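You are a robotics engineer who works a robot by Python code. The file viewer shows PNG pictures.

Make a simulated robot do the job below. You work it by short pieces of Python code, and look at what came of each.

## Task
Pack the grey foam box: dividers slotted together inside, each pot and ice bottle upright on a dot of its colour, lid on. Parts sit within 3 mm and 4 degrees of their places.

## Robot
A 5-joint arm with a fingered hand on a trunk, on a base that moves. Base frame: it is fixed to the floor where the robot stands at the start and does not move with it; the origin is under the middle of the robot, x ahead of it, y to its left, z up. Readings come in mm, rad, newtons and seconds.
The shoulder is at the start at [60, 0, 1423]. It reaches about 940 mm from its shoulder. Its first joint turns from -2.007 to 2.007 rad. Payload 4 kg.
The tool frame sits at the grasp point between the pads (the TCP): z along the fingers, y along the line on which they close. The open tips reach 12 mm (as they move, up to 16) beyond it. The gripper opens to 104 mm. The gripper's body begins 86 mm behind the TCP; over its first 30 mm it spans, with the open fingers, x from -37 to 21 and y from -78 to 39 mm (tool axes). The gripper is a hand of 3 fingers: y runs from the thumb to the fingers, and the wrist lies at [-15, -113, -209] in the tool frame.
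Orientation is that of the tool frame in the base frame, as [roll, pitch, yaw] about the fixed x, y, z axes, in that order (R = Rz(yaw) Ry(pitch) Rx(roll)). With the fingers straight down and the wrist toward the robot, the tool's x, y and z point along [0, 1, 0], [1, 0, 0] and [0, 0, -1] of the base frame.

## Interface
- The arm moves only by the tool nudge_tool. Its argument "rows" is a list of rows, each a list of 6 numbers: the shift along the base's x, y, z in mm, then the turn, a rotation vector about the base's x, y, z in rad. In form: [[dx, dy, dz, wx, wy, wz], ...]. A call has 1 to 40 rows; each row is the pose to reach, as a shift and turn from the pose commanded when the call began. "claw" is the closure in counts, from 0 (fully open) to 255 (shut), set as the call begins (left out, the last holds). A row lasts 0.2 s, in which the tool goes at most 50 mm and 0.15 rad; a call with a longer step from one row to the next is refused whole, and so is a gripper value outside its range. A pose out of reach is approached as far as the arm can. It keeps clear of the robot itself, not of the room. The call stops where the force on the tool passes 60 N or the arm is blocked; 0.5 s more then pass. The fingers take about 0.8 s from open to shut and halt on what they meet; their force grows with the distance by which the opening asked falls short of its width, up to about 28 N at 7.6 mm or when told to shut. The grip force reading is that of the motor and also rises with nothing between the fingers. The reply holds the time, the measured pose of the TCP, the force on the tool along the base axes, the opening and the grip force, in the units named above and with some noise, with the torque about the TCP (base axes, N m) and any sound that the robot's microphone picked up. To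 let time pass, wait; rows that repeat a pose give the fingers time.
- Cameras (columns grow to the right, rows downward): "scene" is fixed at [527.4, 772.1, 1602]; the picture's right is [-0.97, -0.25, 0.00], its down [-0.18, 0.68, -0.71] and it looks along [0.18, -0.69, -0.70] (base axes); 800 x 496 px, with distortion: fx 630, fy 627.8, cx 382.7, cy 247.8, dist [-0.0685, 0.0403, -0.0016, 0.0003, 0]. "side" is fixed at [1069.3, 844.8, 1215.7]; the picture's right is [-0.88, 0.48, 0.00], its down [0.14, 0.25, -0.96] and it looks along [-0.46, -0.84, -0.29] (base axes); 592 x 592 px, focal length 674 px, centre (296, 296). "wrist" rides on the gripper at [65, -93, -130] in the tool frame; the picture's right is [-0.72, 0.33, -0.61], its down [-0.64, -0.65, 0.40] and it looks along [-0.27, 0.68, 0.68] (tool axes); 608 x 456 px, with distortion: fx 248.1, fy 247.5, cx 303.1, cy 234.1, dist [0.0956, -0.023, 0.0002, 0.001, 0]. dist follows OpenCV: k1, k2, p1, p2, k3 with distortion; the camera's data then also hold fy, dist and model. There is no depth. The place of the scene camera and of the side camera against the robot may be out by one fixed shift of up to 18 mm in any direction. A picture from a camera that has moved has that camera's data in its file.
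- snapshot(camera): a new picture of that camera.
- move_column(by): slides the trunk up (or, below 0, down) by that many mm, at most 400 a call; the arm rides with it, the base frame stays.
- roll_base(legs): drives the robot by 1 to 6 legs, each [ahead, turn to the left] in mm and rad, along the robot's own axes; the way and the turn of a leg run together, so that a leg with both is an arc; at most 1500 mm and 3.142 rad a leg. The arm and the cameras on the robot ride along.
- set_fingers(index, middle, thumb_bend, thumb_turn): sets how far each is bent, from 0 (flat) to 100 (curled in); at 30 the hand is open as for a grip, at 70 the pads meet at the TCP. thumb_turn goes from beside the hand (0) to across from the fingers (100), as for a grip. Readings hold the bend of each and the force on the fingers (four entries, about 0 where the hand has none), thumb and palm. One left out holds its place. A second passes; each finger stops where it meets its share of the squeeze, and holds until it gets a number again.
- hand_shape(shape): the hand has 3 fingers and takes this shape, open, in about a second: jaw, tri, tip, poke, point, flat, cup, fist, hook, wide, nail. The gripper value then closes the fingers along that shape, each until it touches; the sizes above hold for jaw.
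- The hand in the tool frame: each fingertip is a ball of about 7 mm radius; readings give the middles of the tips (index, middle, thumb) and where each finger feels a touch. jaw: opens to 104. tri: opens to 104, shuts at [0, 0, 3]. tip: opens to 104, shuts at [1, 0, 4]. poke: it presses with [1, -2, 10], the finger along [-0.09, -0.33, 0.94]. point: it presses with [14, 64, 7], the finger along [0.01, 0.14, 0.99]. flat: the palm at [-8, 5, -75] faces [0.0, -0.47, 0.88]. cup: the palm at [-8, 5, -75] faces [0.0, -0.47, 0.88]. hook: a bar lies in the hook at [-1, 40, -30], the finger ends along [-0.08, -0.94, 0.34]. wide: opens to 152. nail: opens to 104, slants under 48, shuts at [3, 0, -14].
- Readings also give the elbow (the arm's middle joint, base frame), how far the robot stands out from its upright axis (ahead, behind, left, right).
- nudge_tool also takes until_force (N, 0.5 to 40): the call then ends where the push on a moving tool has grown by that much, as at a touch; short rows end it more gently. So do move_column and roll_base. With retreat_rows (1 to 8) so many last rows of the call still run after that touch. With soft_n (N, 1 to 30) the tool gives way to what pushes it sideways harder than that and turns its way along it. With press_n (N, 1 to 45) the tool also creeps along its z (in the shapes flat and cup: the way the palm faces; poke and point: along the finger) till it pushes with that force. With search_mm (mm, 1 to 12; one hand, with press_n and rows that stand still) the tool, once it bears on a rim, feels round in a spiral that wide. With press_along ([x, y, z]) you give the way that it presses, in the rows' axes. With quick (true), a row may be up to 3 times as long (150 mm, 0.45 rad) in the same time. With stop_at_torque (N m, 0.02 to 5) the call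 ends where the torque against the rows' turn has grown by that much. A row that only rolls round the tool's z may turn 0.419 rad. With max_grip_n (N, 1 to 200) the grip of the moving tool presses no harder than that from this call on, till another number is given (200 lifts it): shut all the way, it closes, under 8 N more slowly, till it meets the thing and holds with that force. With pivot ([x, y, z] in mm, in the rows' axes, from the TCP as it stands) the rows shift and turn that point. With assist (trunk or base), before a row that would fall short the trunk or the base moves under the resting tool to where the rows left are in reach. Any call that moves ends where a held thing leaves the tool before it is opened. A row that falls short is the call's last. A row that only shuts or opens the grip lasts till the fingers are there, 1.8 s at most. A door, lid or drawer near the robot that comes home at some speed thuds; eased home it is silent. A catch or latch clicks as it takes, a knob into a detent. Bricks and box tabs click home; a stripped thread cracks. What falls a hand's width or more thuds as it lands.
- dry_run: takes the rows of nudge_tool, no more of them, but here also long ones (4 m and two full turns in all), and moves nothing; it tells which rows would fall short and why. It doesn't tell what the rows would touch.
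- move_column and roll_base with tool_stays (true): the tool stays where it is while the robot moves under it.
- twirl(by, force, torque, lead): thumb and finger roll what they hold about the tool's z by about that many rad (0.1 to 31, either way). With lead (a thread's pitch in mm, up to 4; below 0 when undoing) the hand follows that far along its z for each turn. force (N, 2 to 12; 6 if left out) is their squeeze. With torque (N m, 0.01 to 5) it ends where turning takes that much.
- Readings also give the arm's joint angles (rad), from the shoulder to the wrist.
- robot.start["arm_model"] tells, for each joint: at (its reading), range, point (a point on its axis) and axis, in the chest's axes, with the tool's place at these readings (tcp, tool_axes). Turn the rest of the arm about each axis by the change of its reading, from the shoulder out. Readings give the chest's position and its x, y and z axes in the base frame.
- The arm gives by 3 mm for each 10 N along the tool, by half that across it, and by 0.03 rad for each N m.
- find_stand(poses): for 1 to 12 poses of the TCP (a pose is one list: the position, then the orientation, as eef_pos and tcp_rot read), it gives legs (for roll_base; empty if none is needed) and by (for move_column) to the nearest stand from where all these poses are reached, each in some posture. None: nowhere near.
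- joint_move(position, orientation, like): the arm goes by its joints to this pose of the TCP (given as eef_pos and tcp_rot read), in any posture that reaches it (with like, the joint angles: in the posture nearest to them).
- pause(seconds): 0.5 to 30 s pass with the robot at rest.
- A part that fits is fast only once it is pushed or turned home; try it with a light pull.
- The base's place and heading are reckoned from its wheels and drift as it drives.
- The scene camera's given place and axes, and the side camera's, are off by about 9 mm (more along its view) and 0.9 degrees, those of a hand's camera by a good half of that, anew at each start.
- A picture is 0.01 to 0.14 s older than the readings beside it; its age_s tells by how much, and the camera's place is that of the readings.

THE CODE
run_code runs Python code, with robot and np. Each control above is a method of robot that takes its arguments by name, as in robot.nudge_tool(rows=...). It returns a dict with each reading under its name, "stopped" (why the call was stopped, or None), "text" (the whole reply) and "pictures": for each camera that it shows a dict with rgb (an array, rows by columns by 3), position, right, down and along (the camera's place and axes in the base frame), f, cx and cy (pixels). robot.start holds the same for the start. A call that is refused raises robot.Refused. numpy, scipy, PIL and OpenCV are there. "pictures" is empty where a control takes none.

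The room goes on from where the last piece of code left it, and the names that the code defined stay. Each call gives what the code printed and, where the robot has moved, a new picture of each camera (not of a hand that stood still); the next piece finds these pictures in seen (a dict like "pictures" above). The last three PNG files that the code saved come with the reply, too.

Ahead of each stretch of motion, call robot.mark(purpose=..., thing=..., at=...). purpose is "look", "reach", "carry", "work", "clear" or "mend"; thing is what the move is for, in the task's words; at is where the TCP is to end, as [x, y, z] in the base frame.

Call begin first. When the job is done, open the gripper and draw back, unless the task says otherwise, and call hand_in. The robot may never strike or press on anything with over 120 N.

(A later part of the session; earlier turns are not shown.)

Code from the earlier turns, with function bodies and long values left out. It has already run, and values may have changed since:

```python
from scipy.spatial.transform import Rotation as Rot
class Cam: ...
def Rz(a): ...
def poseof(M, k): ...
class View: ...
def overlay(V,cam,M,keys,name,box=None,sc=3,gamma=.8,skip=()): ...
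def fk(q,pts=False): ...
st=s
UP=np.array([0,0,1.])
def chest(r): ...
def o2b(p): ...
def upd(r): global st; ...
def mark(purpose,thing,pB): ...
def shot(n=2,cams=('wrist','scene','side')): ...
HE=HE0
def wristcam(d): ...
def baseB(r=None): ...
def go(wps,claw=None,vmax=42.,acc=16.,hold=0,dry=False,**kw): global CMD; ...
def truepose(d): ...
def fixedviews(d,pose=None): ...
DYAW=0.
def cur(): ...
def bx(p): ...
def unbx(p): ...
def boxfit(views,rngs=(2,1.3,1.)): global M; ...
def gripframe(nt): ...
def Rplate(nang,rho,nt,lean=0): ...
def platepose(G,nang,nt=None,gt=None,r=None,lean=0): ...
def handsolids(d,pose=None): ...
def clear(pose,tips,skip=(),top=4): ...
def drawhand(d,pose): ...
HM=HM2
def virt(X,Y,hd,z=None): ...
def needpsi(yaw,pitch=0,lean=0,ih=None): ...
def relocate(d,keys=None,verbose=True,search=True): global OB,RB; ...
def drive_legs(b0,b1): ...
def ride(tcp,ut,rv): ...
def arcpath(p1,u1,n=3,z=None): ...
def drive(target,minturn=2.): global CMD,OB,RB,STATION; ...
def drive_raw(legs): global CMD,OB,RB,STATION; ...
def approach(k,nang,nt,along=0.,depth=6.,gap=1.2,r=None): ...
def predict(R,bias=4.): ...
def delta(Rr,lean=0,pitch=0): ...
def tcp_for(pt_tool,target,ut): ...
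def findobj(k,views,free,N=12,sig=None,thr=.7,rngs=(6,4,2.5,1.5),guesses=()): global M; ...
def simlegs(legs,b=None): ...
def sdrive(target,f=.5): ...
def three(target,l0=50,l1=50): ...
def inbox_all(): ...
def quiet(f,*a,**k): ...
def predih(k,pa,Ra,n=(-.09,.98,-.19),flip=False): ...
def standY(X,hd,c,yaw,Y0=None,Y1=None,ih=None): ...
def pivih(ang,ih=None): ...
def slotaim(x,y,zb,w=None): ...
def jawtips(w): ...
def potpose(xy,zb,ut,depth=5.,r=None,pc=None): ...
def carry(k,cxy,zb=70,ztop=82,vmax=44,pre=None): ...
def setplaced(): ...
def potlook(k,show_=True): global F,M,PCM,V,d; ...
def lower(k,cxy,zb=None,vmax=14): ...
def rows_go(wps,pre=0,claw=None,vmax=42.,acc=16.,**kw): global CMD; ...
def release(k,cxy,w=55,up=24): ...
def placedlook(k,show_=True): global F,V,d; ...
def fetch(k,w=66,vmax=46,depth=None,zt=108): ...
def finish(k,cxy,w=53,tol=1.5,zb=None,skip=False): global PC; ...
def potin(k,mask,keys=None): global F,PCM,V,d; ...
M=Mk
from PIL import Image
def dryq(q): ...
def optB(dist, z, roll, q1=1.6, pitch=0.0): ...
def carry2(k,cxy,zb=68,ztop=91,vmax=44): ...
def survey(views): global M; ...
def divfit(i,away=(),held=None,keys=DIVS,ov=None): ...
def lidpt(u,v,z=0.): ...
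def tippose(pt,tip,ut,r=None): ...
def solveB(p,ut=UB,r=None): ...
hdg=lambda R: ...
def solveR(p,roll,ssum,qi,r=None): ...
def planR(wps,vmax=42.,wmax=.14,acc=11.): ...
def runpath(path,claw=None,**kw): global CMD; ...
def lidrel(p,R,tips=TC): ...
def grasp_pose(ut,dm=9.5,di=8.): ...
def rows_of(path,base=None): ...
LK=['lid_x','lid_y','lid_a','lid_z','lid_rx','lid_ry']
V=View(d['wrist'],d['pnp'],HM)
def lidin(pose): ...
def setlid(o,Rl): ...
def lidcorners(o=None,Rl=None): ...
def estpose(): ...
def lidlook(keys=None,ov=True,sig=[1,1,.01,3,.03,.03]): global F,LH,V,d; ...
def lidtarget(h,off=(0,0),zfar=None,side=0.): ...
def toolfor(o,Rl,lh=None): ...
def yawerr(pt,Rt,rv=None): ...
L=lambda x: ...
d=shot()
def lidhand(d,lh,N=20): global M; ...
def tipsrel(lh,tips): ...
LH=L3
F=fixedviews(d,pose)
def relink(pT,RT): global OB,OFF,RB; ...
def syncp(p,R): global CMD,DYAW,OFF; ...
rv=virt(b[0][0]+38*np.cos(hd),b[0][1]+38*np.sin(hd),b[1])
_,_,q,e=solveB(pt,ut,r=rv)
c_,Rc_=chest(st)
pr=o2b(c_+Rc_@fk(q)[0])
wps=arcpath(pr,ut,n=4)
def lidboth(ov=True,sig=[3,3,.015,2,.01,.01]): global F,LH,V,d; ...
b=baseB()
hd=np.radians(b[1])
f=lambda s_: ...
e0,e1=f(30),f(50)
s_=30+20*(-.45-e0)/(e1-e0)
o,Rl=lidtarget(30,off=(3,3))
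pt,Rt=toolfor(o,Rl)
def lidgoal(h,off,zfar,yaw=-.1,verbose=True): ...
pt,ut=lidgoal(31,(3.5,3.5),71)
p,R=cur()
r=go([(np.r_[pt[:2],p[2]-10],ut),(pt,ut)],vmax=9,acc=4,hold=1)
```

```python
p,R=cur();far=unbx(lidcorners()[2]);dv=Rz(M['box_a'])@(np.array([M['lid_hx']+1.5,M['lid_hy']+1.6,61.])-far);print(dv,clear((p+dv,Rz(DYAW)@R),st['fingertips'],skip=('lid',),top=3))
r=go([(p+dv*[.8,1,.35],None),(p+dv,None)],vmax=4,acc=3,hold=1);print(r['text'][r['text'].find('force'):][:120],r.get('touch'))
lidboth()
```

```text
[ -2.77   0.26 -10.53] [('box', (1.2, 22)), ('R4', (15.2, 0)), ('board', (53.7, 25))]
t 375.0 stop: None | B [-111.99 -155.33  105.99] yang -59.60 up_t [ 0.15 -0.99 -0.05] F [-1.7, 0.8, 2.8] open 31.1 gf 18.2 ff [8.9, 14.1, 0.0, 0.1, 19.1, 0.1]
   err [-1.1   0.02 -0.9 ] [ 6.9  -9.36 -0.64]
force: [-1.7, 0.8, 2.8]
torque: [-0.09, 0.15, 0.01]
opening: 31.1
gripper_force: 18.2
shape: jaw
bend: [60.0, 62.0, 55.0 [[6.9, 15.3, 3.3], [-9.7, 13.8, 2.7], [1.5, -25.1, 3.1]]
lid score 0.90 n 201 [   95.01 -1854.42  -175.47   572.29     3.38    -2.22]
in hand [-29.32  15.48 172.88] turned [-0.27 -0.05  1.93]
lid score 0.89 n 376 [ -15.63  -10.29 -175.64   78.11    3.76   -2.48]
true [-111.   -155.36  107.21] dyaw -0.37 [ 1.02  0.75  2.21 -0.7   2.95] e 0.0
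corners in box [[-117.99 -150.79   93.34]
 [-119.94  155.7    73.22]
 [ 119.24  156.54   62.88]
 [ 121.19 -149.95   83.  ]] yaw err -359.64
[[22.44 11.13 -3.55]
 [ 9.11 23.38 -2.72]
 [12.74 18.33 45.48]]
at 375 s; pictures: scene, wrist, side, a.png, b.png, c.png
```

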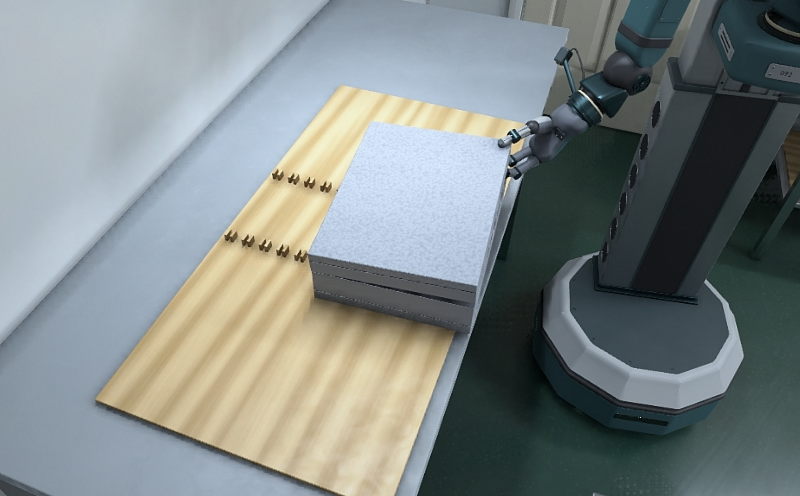

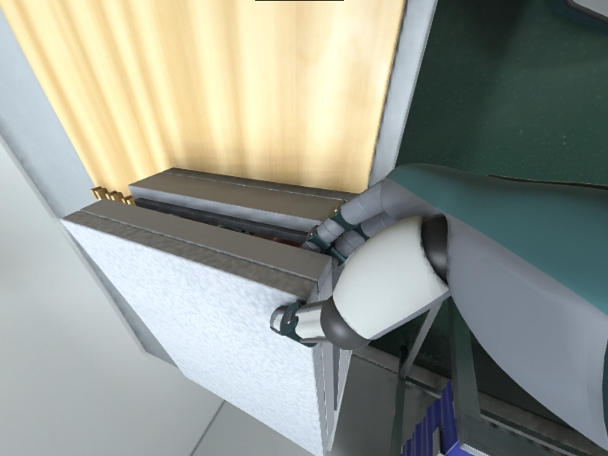

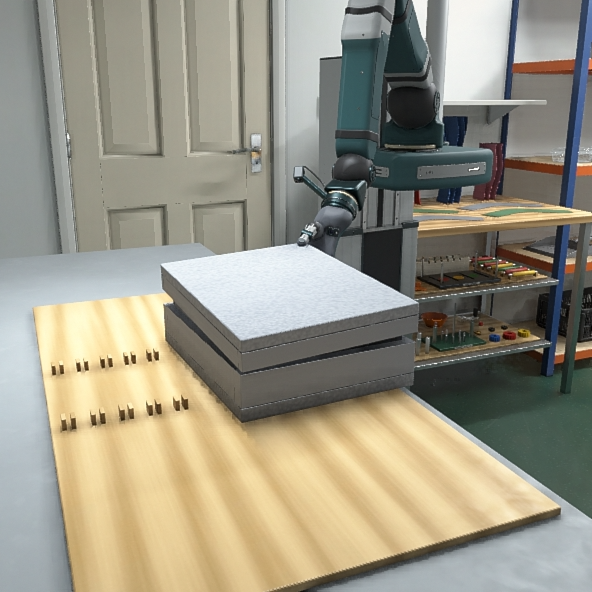

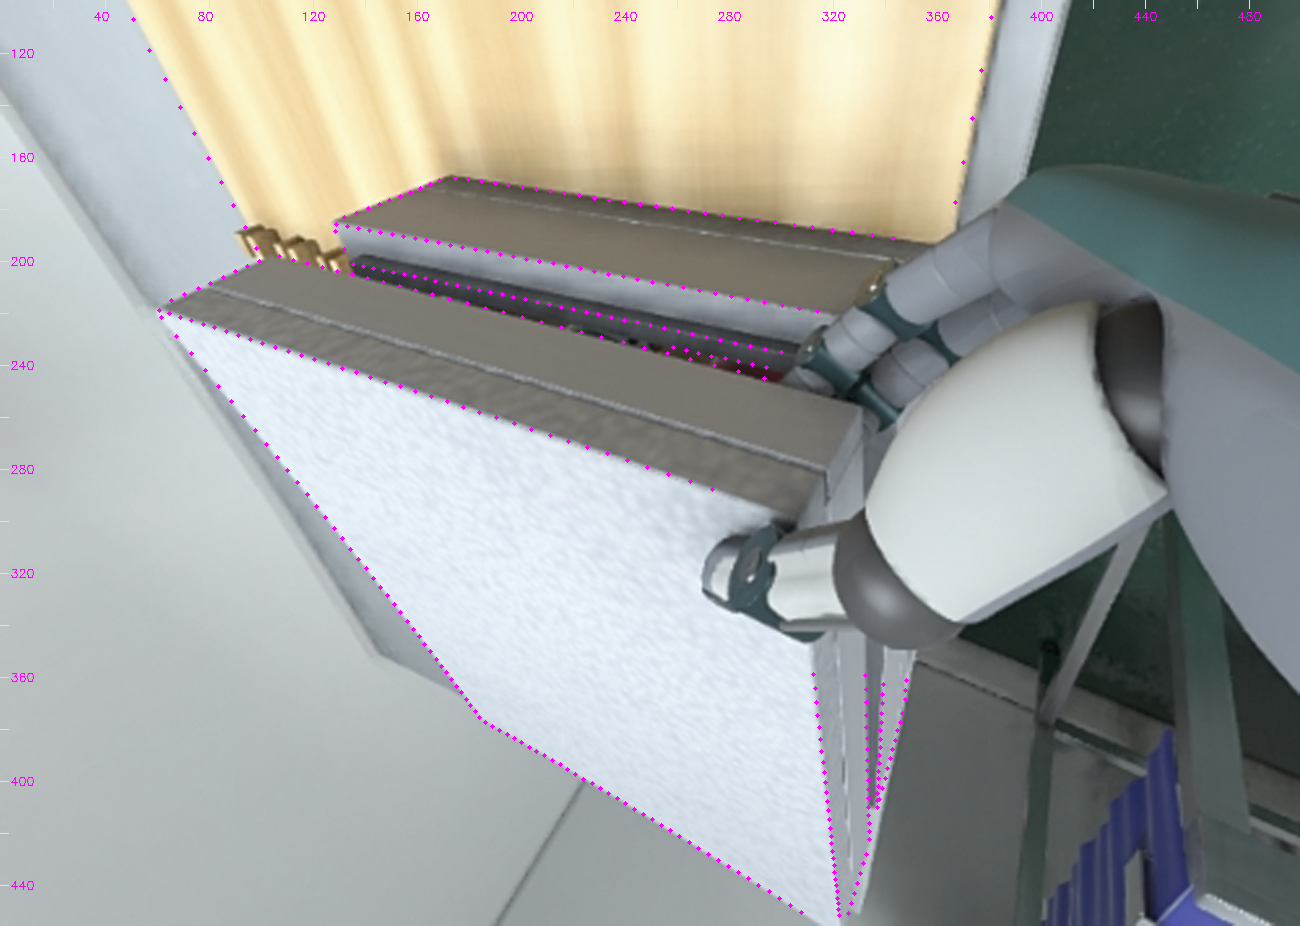

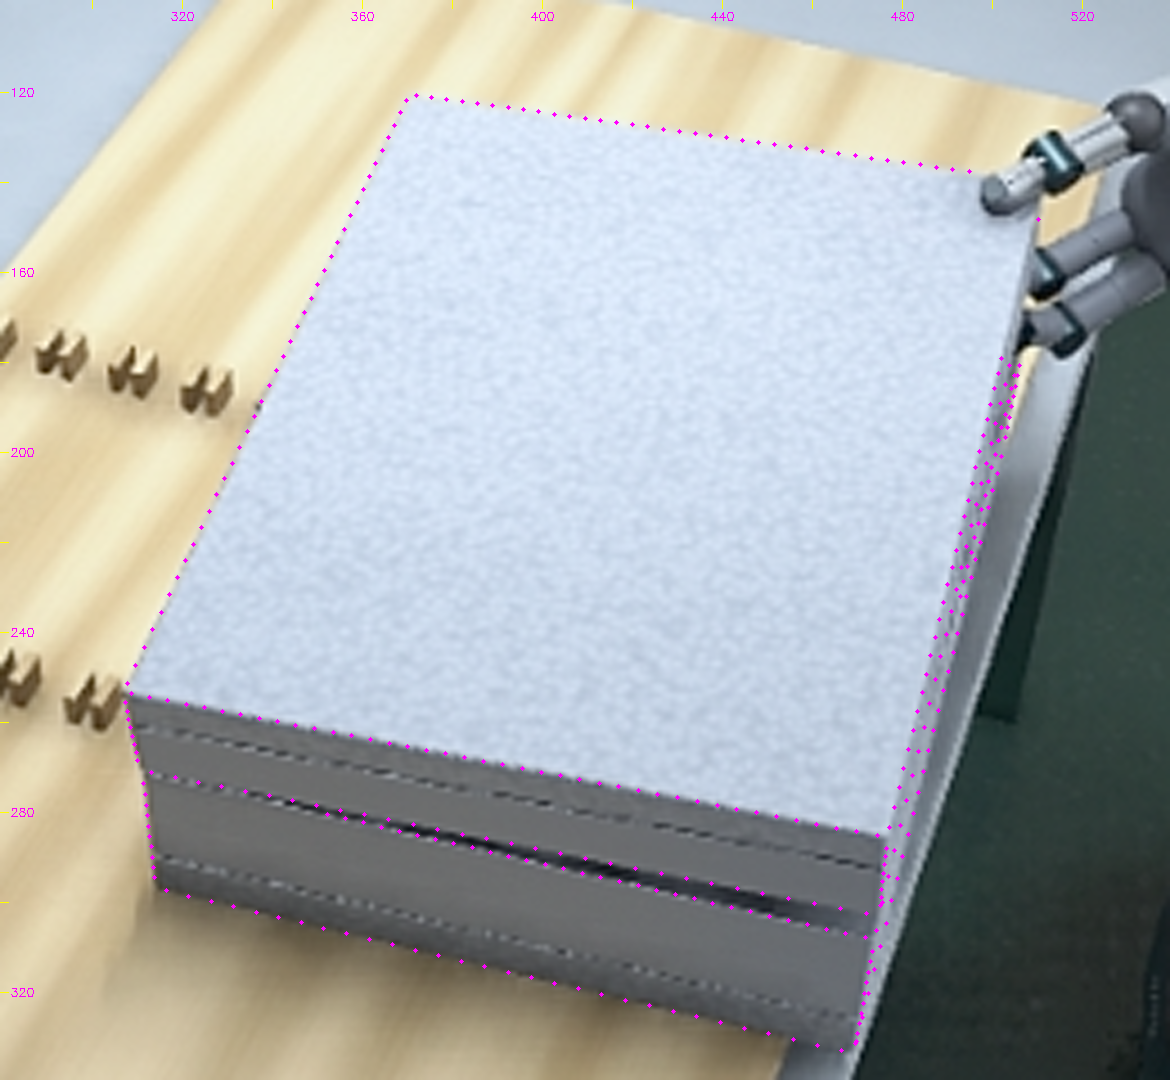

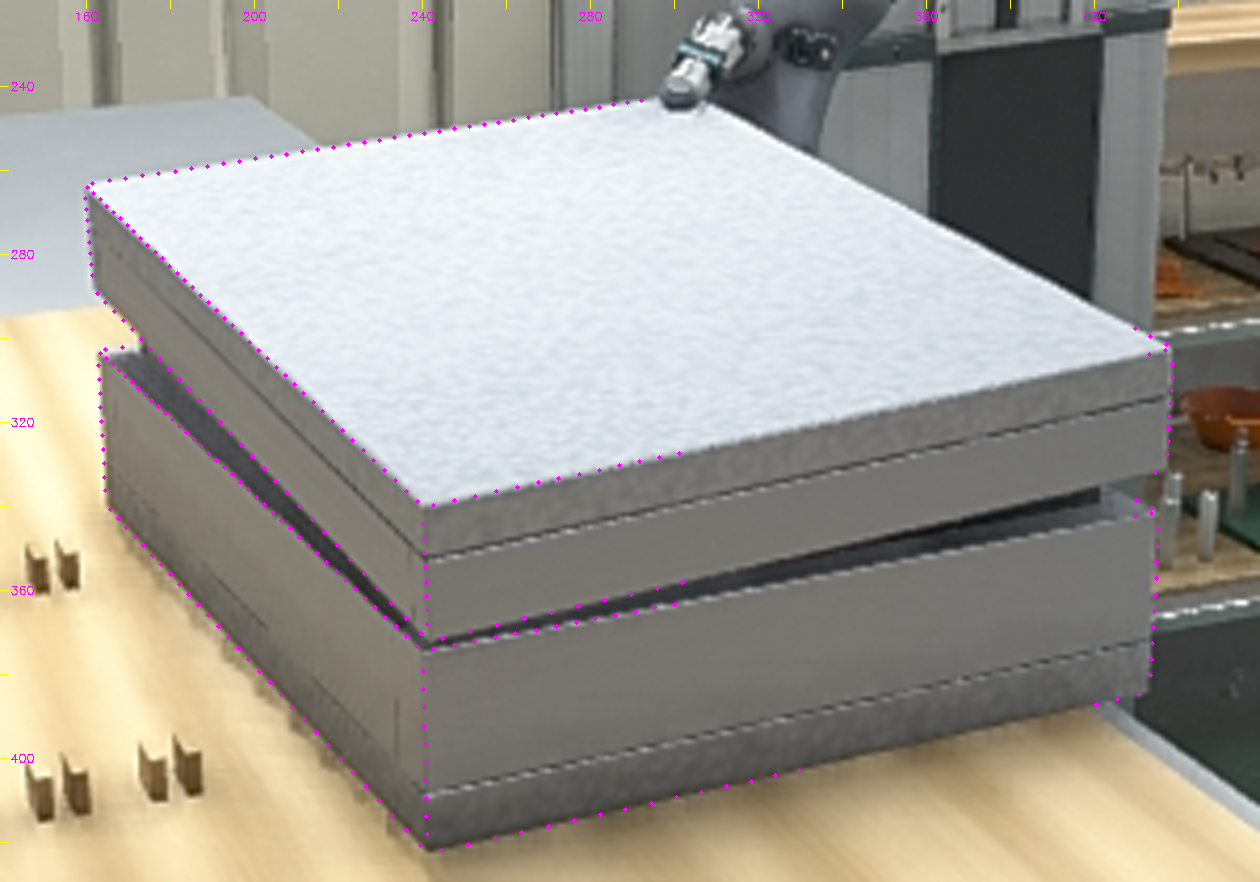

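```python
p,R=cur();dv=Rz(M['box_a'])@np.array([-1.1,-2.7,-.3])
r=go([(p+dv,None)],vmax=3,acc=2,hold=1);print(r['text'][r['text'].find('force'):][:150],r.get('touch'))
lidboth()
```

```text
t 376.1 stop: None | B [-112.62 -158.91  105.19] yang -59.71 up_t [ 0.15 -0.99 -0.05] F [0.2, 1.6, 3.7] open 31.0 gf 17.7 ff [8.9, 14.8, 0.0, 0.0, 19.2, 0.0]
   err [-0.71 -0.78 -1.72] [ 6.87 -4.07 -2.66]
force: [0.2, 1.6, 3.7]
torque: [-0.04, 0.19, -0.03]
opening: 31.0
gripper_force: 17.7
shape: jaw
bend: [60.0, 62.0, 55.0, 100.0]
finger forces: [8.9,  [[7.8, 15.8, 4.3], [-11.0, 14.6, 3.1], [1.2, -25.0, 3.4]]
lid score 0.88 n 201 [   95.49 -1854.6   -175.74   572.29     3.23    -2.4 ]
in hand [-29.18  15.49 173.02] turned [-0.05  0.15  0.24]
lid score 0.89 n 376 [ -16.4   -12.5  -175.85   77.17    3.59   -2.71]
true [-112.08 -157.49  106.31] dyaw -0.29 [ 1.02  0.75  2.22 -0.71  2.95] e 0.0
corners in box [[-119.47 -152.5    92.42]
 [-120.26  154.05   73.21]
 [ 118.88  153.96   61.92]
 [ 119.67 -152.59   81.13]] yaw err -359.85
[[22.64 10.86 -3.49]
 [ 9.28 23.08 -2.74]
 [12.76 18.18 45.5 ]]
at 376 s; pictures: scene, wrist, side, a.png, b.png, c.png
```

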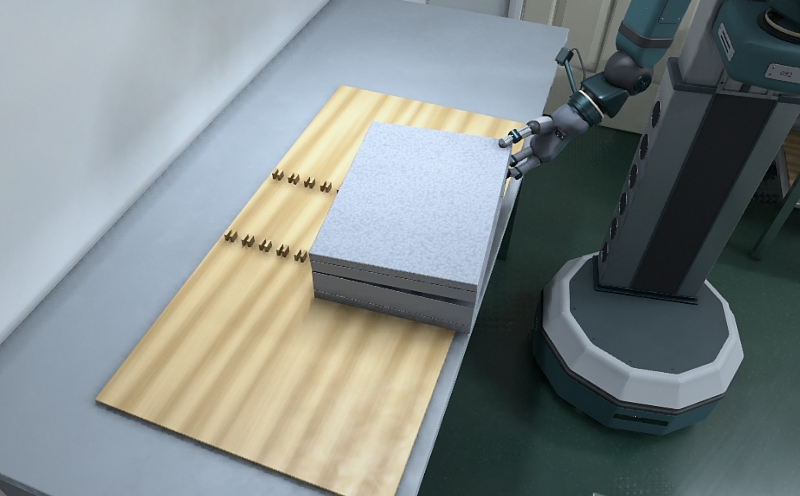

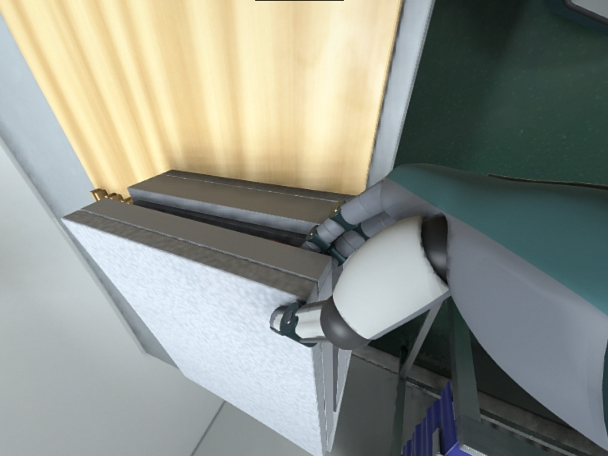

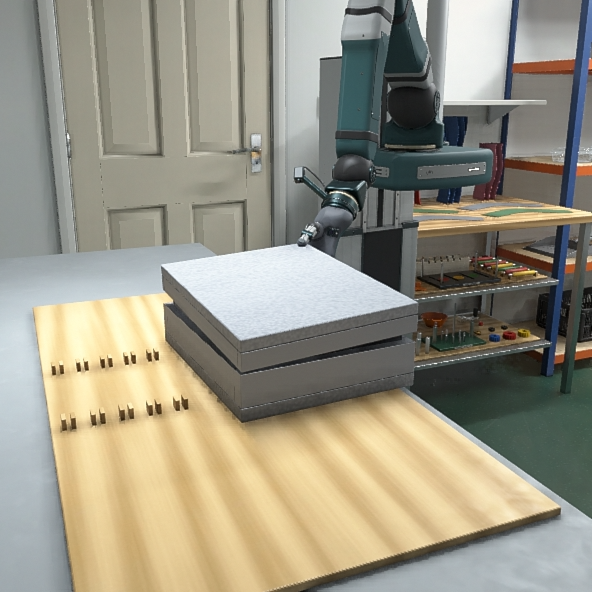

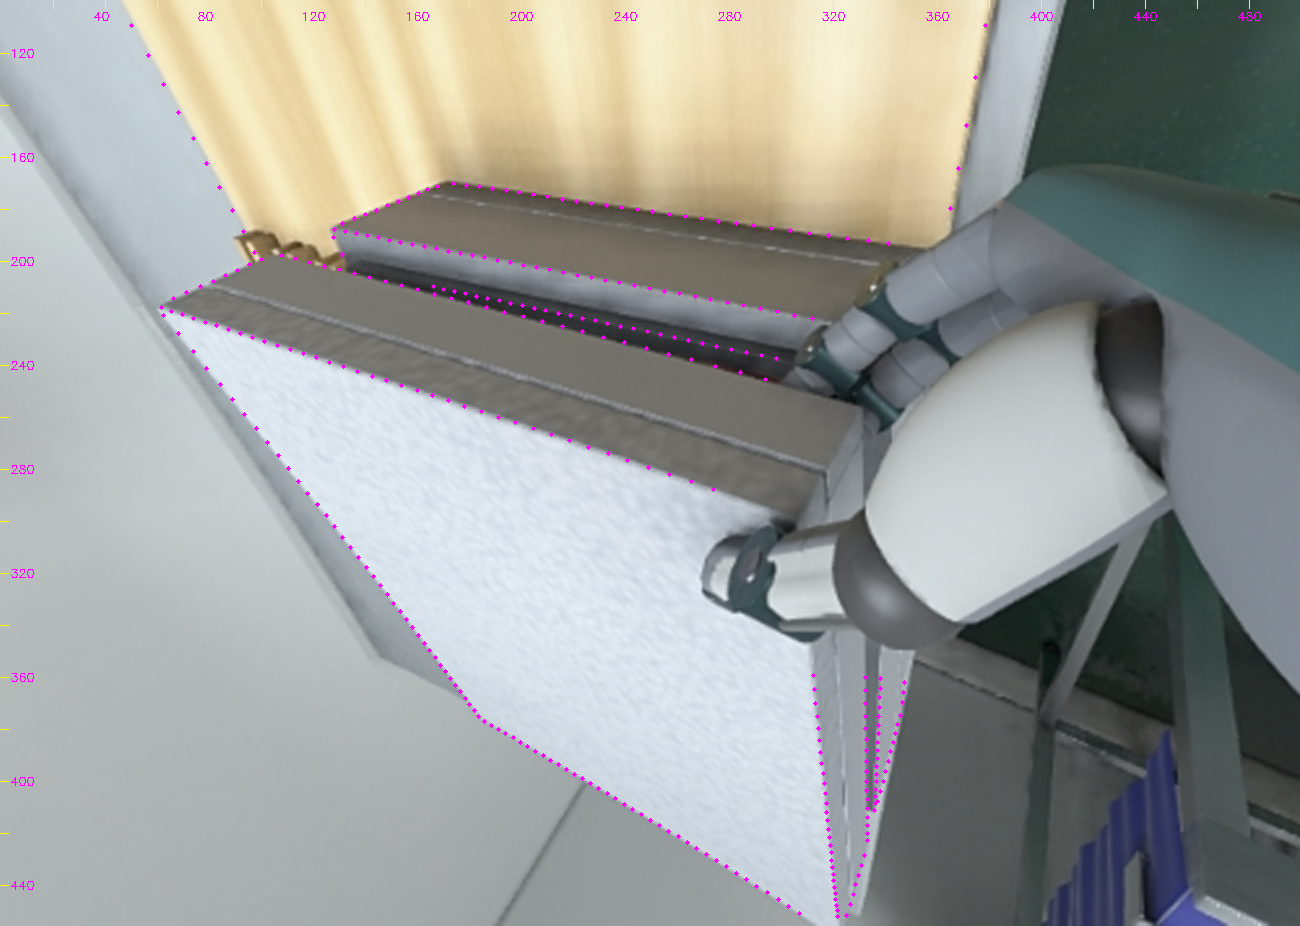

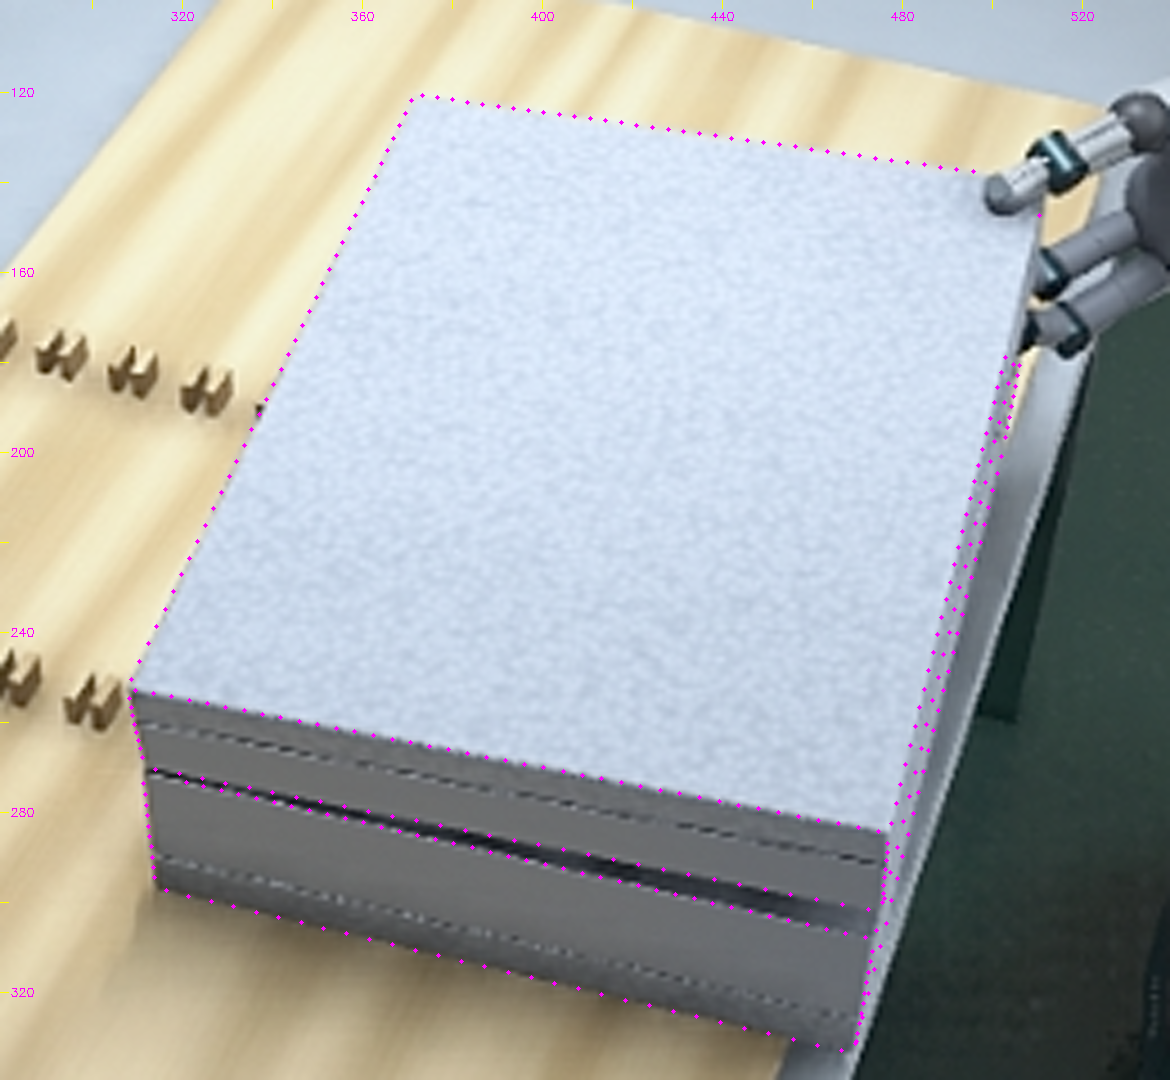

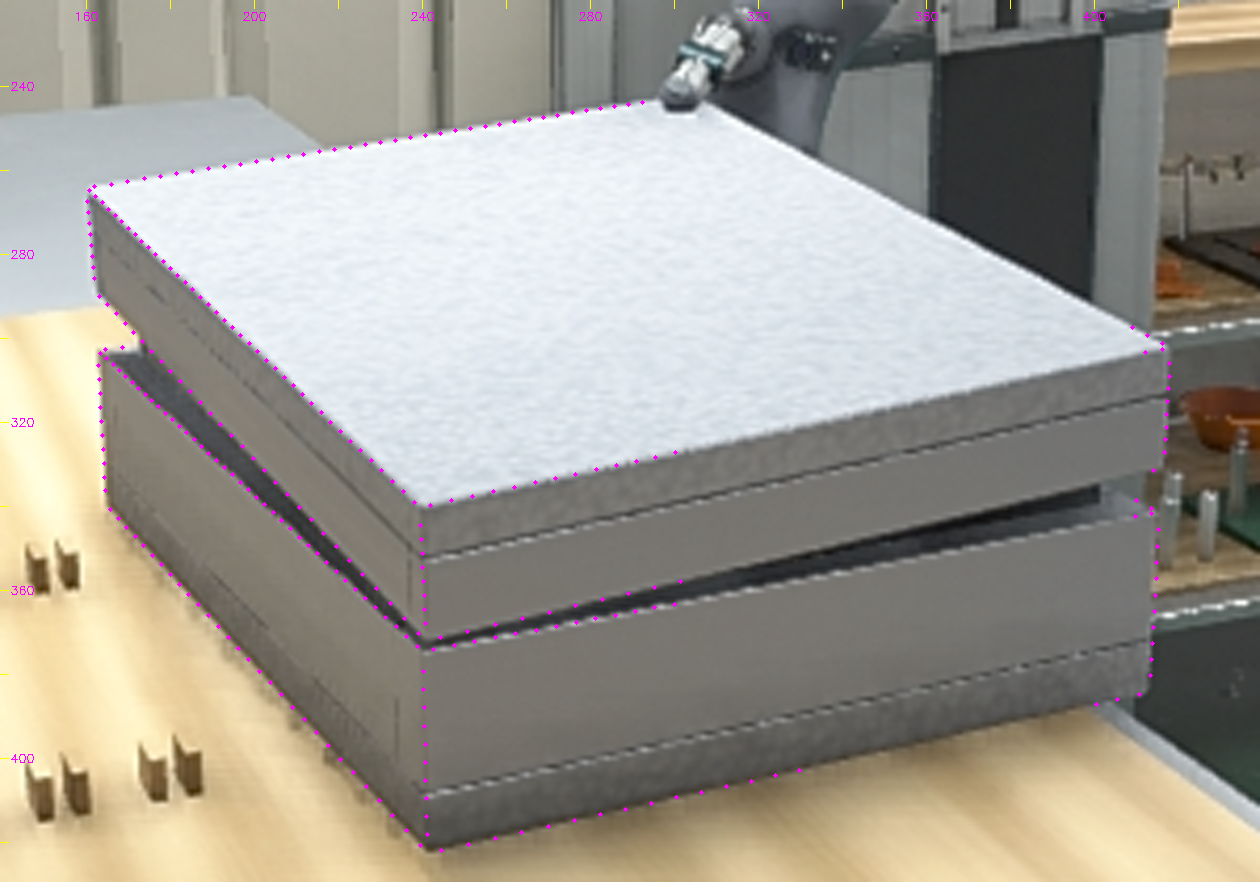

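```python
p,R=cur();mark('clear','lid',p)
r=upd(robot.set_fingers(thumb_bend=40));print(r['text'][r['text'].find('force'):][:330],r.get('touch'))
lidboth()
```

```text
t 377.2 stop: None | B [-113.67 -157.69  104.38] yang -59.18 up_t [ 0.15 -0.99 -0.05] F [-1.6, -0.2, 1.0] open 55.5 gf 0.4 ff [0.1, 1.5, 0.0, 0.0, 0.1, 0.0]
force: [-1.6, -0.2, 1.0]
mean force: [-0.8, 0.39, 1.3]
torque: [0.0, 0.05, 0.0]
opening: 55.5
gripper_force: 0.4
shape: fingers
bend: [60.0, 63.0, 40.0, 99.0]
finger forces: [0.1, 1.5, 0.0, 0.0, 0.1, 0.0]
fingertips: [[7.7, 21.2, 4.4], [-11.7, 17.2, 3.3], [-0.9, -50.0, 2.2]]
touch: [-, [-8.7, 44.8, -15.4], -]
joint angles: [1.01 [None, [-8.7, 44.8, -15.4], None]
lid score 0.88 n 190 [   95.19 -1853.55  -175.86   572.88     0.98    -6.49]
in hand [-29.5   14.98 173.63] turned [-1.47  0.03  4.47]
lid score 0.91 n 376 [ -16.18  -12.44 -176.     77.49    1.36   -6.8 ]
true [-111.61 -158.45  106.1 ] dyaw -0.05 [ 1.02  0.75  2.22 -0.71  2.95] e 0.0
corners in box [[-118.93 -152.42   95.29]
 [-118.93  154.65   88.02]
 [ 118.79  153.97   59.69]
 [ 118.79 -153.1    66.97]] yaw err -360.00
[[24.2   9.   -6.21]
 [ 9.66 22.49 -6.46]
 [ 4.   22.14 61.38]]
at 377 s; pictures: scene, wrist, side, a.png, b.png, c.png
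```

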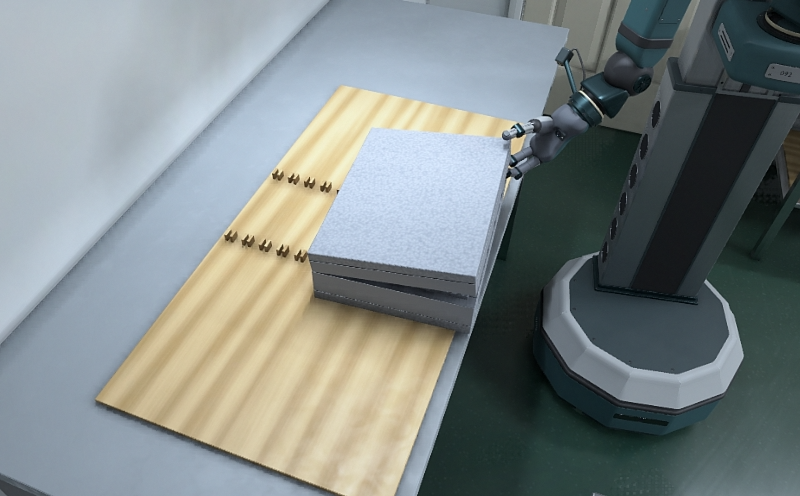

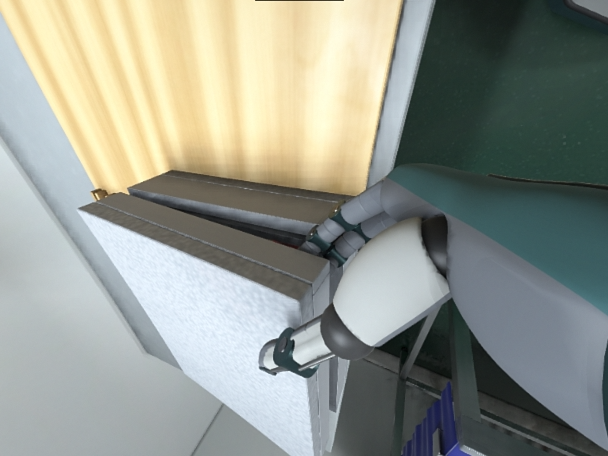

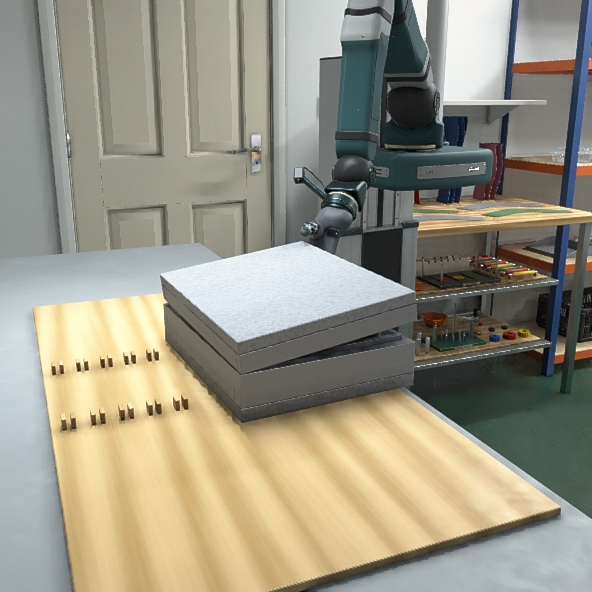

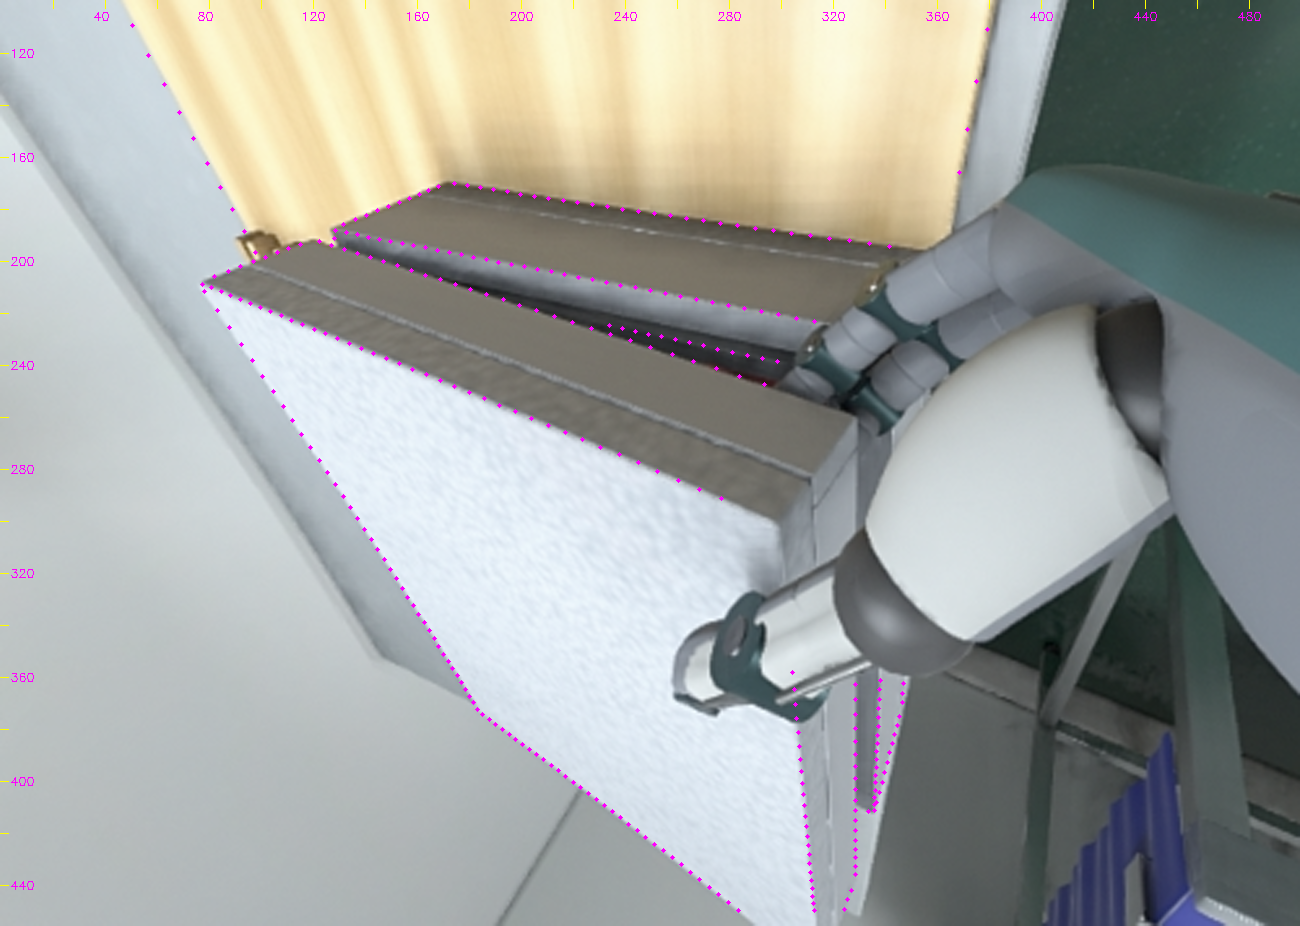

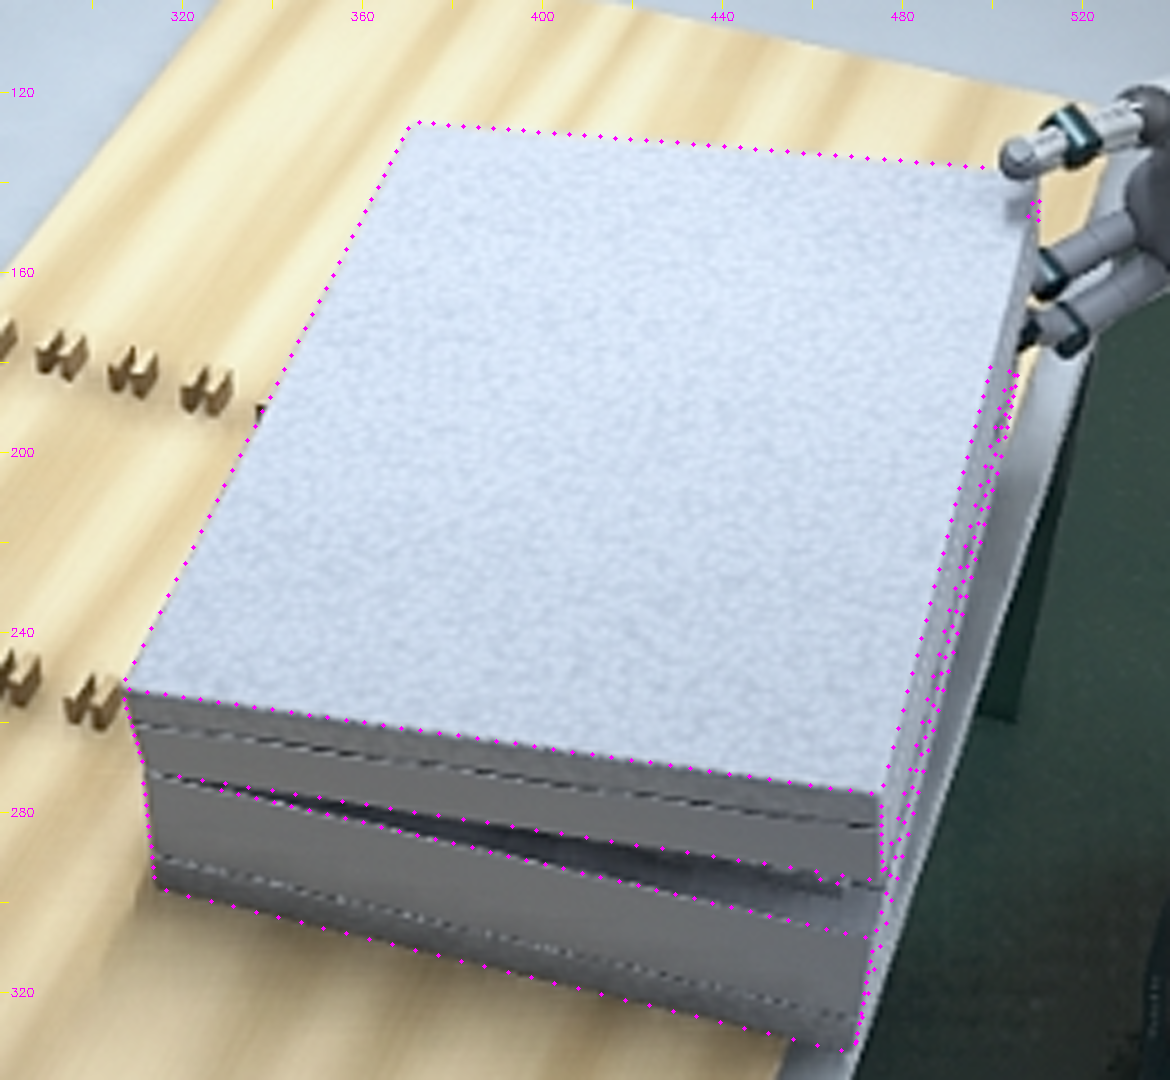

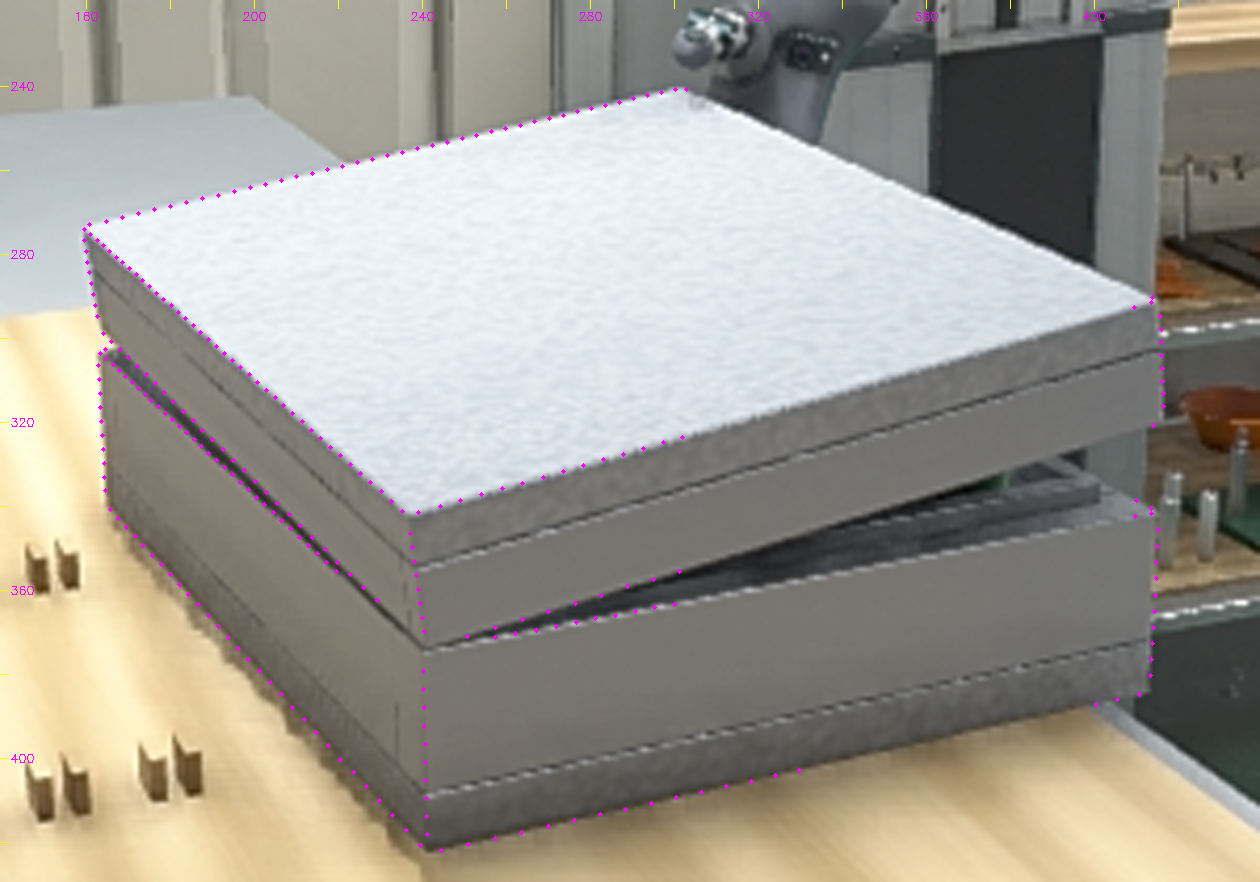

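```python
p,R=cur();Rt=Rz(DYAW)@R;tips=[[6.8,20.3,4.2],[-11.7,17.5,3.4],[-.9,-50,2.2]];c0=clear((p,Rt),tips,skip=('lid',),top=1);print(c0)
u=Rz(M['box_a'])@np.array([-np.cos(np.radians(48)),-np.sin(np.radians(48)),0])
for s_ in(3,6,9,12,15,18,21,24,30):
    dz=0
    while dz<30 and clear((p+u*s_-[0,0,dz],Rt),tips,skip=('lid',),top=1)[0][1][0]>c0[0][1][0]+1.: dz+=.5
    q=p+u*s_-[0,0,dz];print(s_,dz,clear((q,Rt),tips,skip=('lid',),top=1),[unbx(q+Rt@np.array(t)).round(1) for t in tips])
```

```text
[('box', (1.4, 22))]
3 0.5 [('box', (2.1, 22))] [array([ -98.5, -145.2,   86.3]), array([-112. , -132.3,   86.4]), array([-109.7, -131.1,  154.7])]
6 2.0 [('box', (2.4, 21))] [array([-100.5, -147.5,   84.8]), array([-114. , -134.6,   84.9]), array([-111.7, -133.3,  153.2])]
9 3.5 [('box', (2.2, 21))] [array([-102.5, -149.7,   83.3]), array([-116. , -136.8,   83.4]), array([-113.7, -135.5,  151.7])]
12 5.5 [('box', (2.0, 20))] [array([-104.5, -151.9,   81.3]), array([-118. , -139. ,   81.4]), array([-115.7, -137.8,  149.7])]
15 6.5 [('box', (2.4, 20))] [array([-106.5, -154.2,   80.3]), array([-120.1, -141.2,   80.4]), array([-117.7, -140. ,  148.7])]
18 9.0 [('box', (2.4, 20))] [array([-108.5, -156.4,   77.8]), array([-122.1, -143.5,   77.9]), array([-119.7, -142.2,  146.2])]
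21 15.5 [('box', (2.4, 18))] [array([-110.5, -158.6,   71.3]), array([-124.1, -145.7,   71.4]), array([-121.7, -144.5,  139.7])]
24 19.0 [('box', (2.4, 17))] [array([-112.5, -160.9,   67.8]), array([-126.1, -147.9,   67.9]), array([-123.8, -146.7,  136.2])]
30 30.0 [('box', (3.0, 16))] [array([-116.5, -165.3,   56.8]), array([-130.1, -152.4,   56.9]), array([-127.8, -151.2,  125.2])]
at 377 s; pictures: none, as the robot has not moved
```

```python
wp=[(p+u*s_-[0,0,dz],None) for s_,dz in((4,-.3),(9,2.6),(15,5.8),(18,8.2),(21,12.5),(24,16.5),(32,21),(48,21))]
mark('clear','lid',wp[-1][0])
r=go(wp,vmax=8,acc=3);print(r['text'][-300:])
d=shot(3);pose=estpose();F=fixedviews(d,pose);setlid(*lidtarget(0.01))
quiet(boxfit,F)
findobj('lid',F,LK,guesses=[(0,0,0,0,0,0),(0,0,0,4,.02,-.02),(0,0,0,8,0,0)],sig=[1,1,.005,3,.02,.02],rngs=(4,3,2,1.5,1.2),thr=.8,N=15)
print('corners in box',np.array([unbx(c) for c in lidcorners()]),'box',M['box_x'],M['box_y'],np.degrees(M['box_a']))
overlay(F[0],F[0].cam,M,['lid','box'],'b.png',(280,100,540,340),4.5);Image.fromarray(np.uint8(d['side']['rgb'] if isinstance(d['side'],dict) else d['side'])).crop((140,240,440,430)).resize((1350,855),Image.LANCZOS).save('c.png')
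```

```text
t 379.5 stop: None | B [-143.09 -194.97   83.46] yang -59.72 up_t [ 0.15 -0.99 -0.05] F [-1.0, 0.8, 0.2] open 53.4 gf 0.1 ff [0.0, 0.1, 0.1, 0.0, 0.0, 0.0]
   err [-1.94  1.31 -1.64] [ 4.27 -7.91  1.89]
he tool's z of: [0.0, 0.0]
trunk travel left (down, up): [-721.0, 269.0]
robot x, y, heading: [60.6, -444.6, 1.55]
stands out: [339.0, 286.0, 326.0, 467.0]
chest position: [59.3, -440.9, 1208.6]
chest axes: [[0.0201, 0.9998, -0.0001], [-0.9998, 0.0201, 0.0001], [0.0001, 0.0001, 1.0]]
stops so far: 2
lid score 0.85 n 379 [ -15.57  -13.89 -175.61   64.13    0.24   -1.87]
corners in box [[-117.89 -155.33   68.68]
 [-120.6   151.81   67.41]
 [ 118.66  153.89   59.59]
 [ 121.38 -153.25   60.86]] box -16.00229701521406 -13.200067005204994 3.9000044332855963
at 380 s; pictures: scene, wrist, side, b.png, c.png
```

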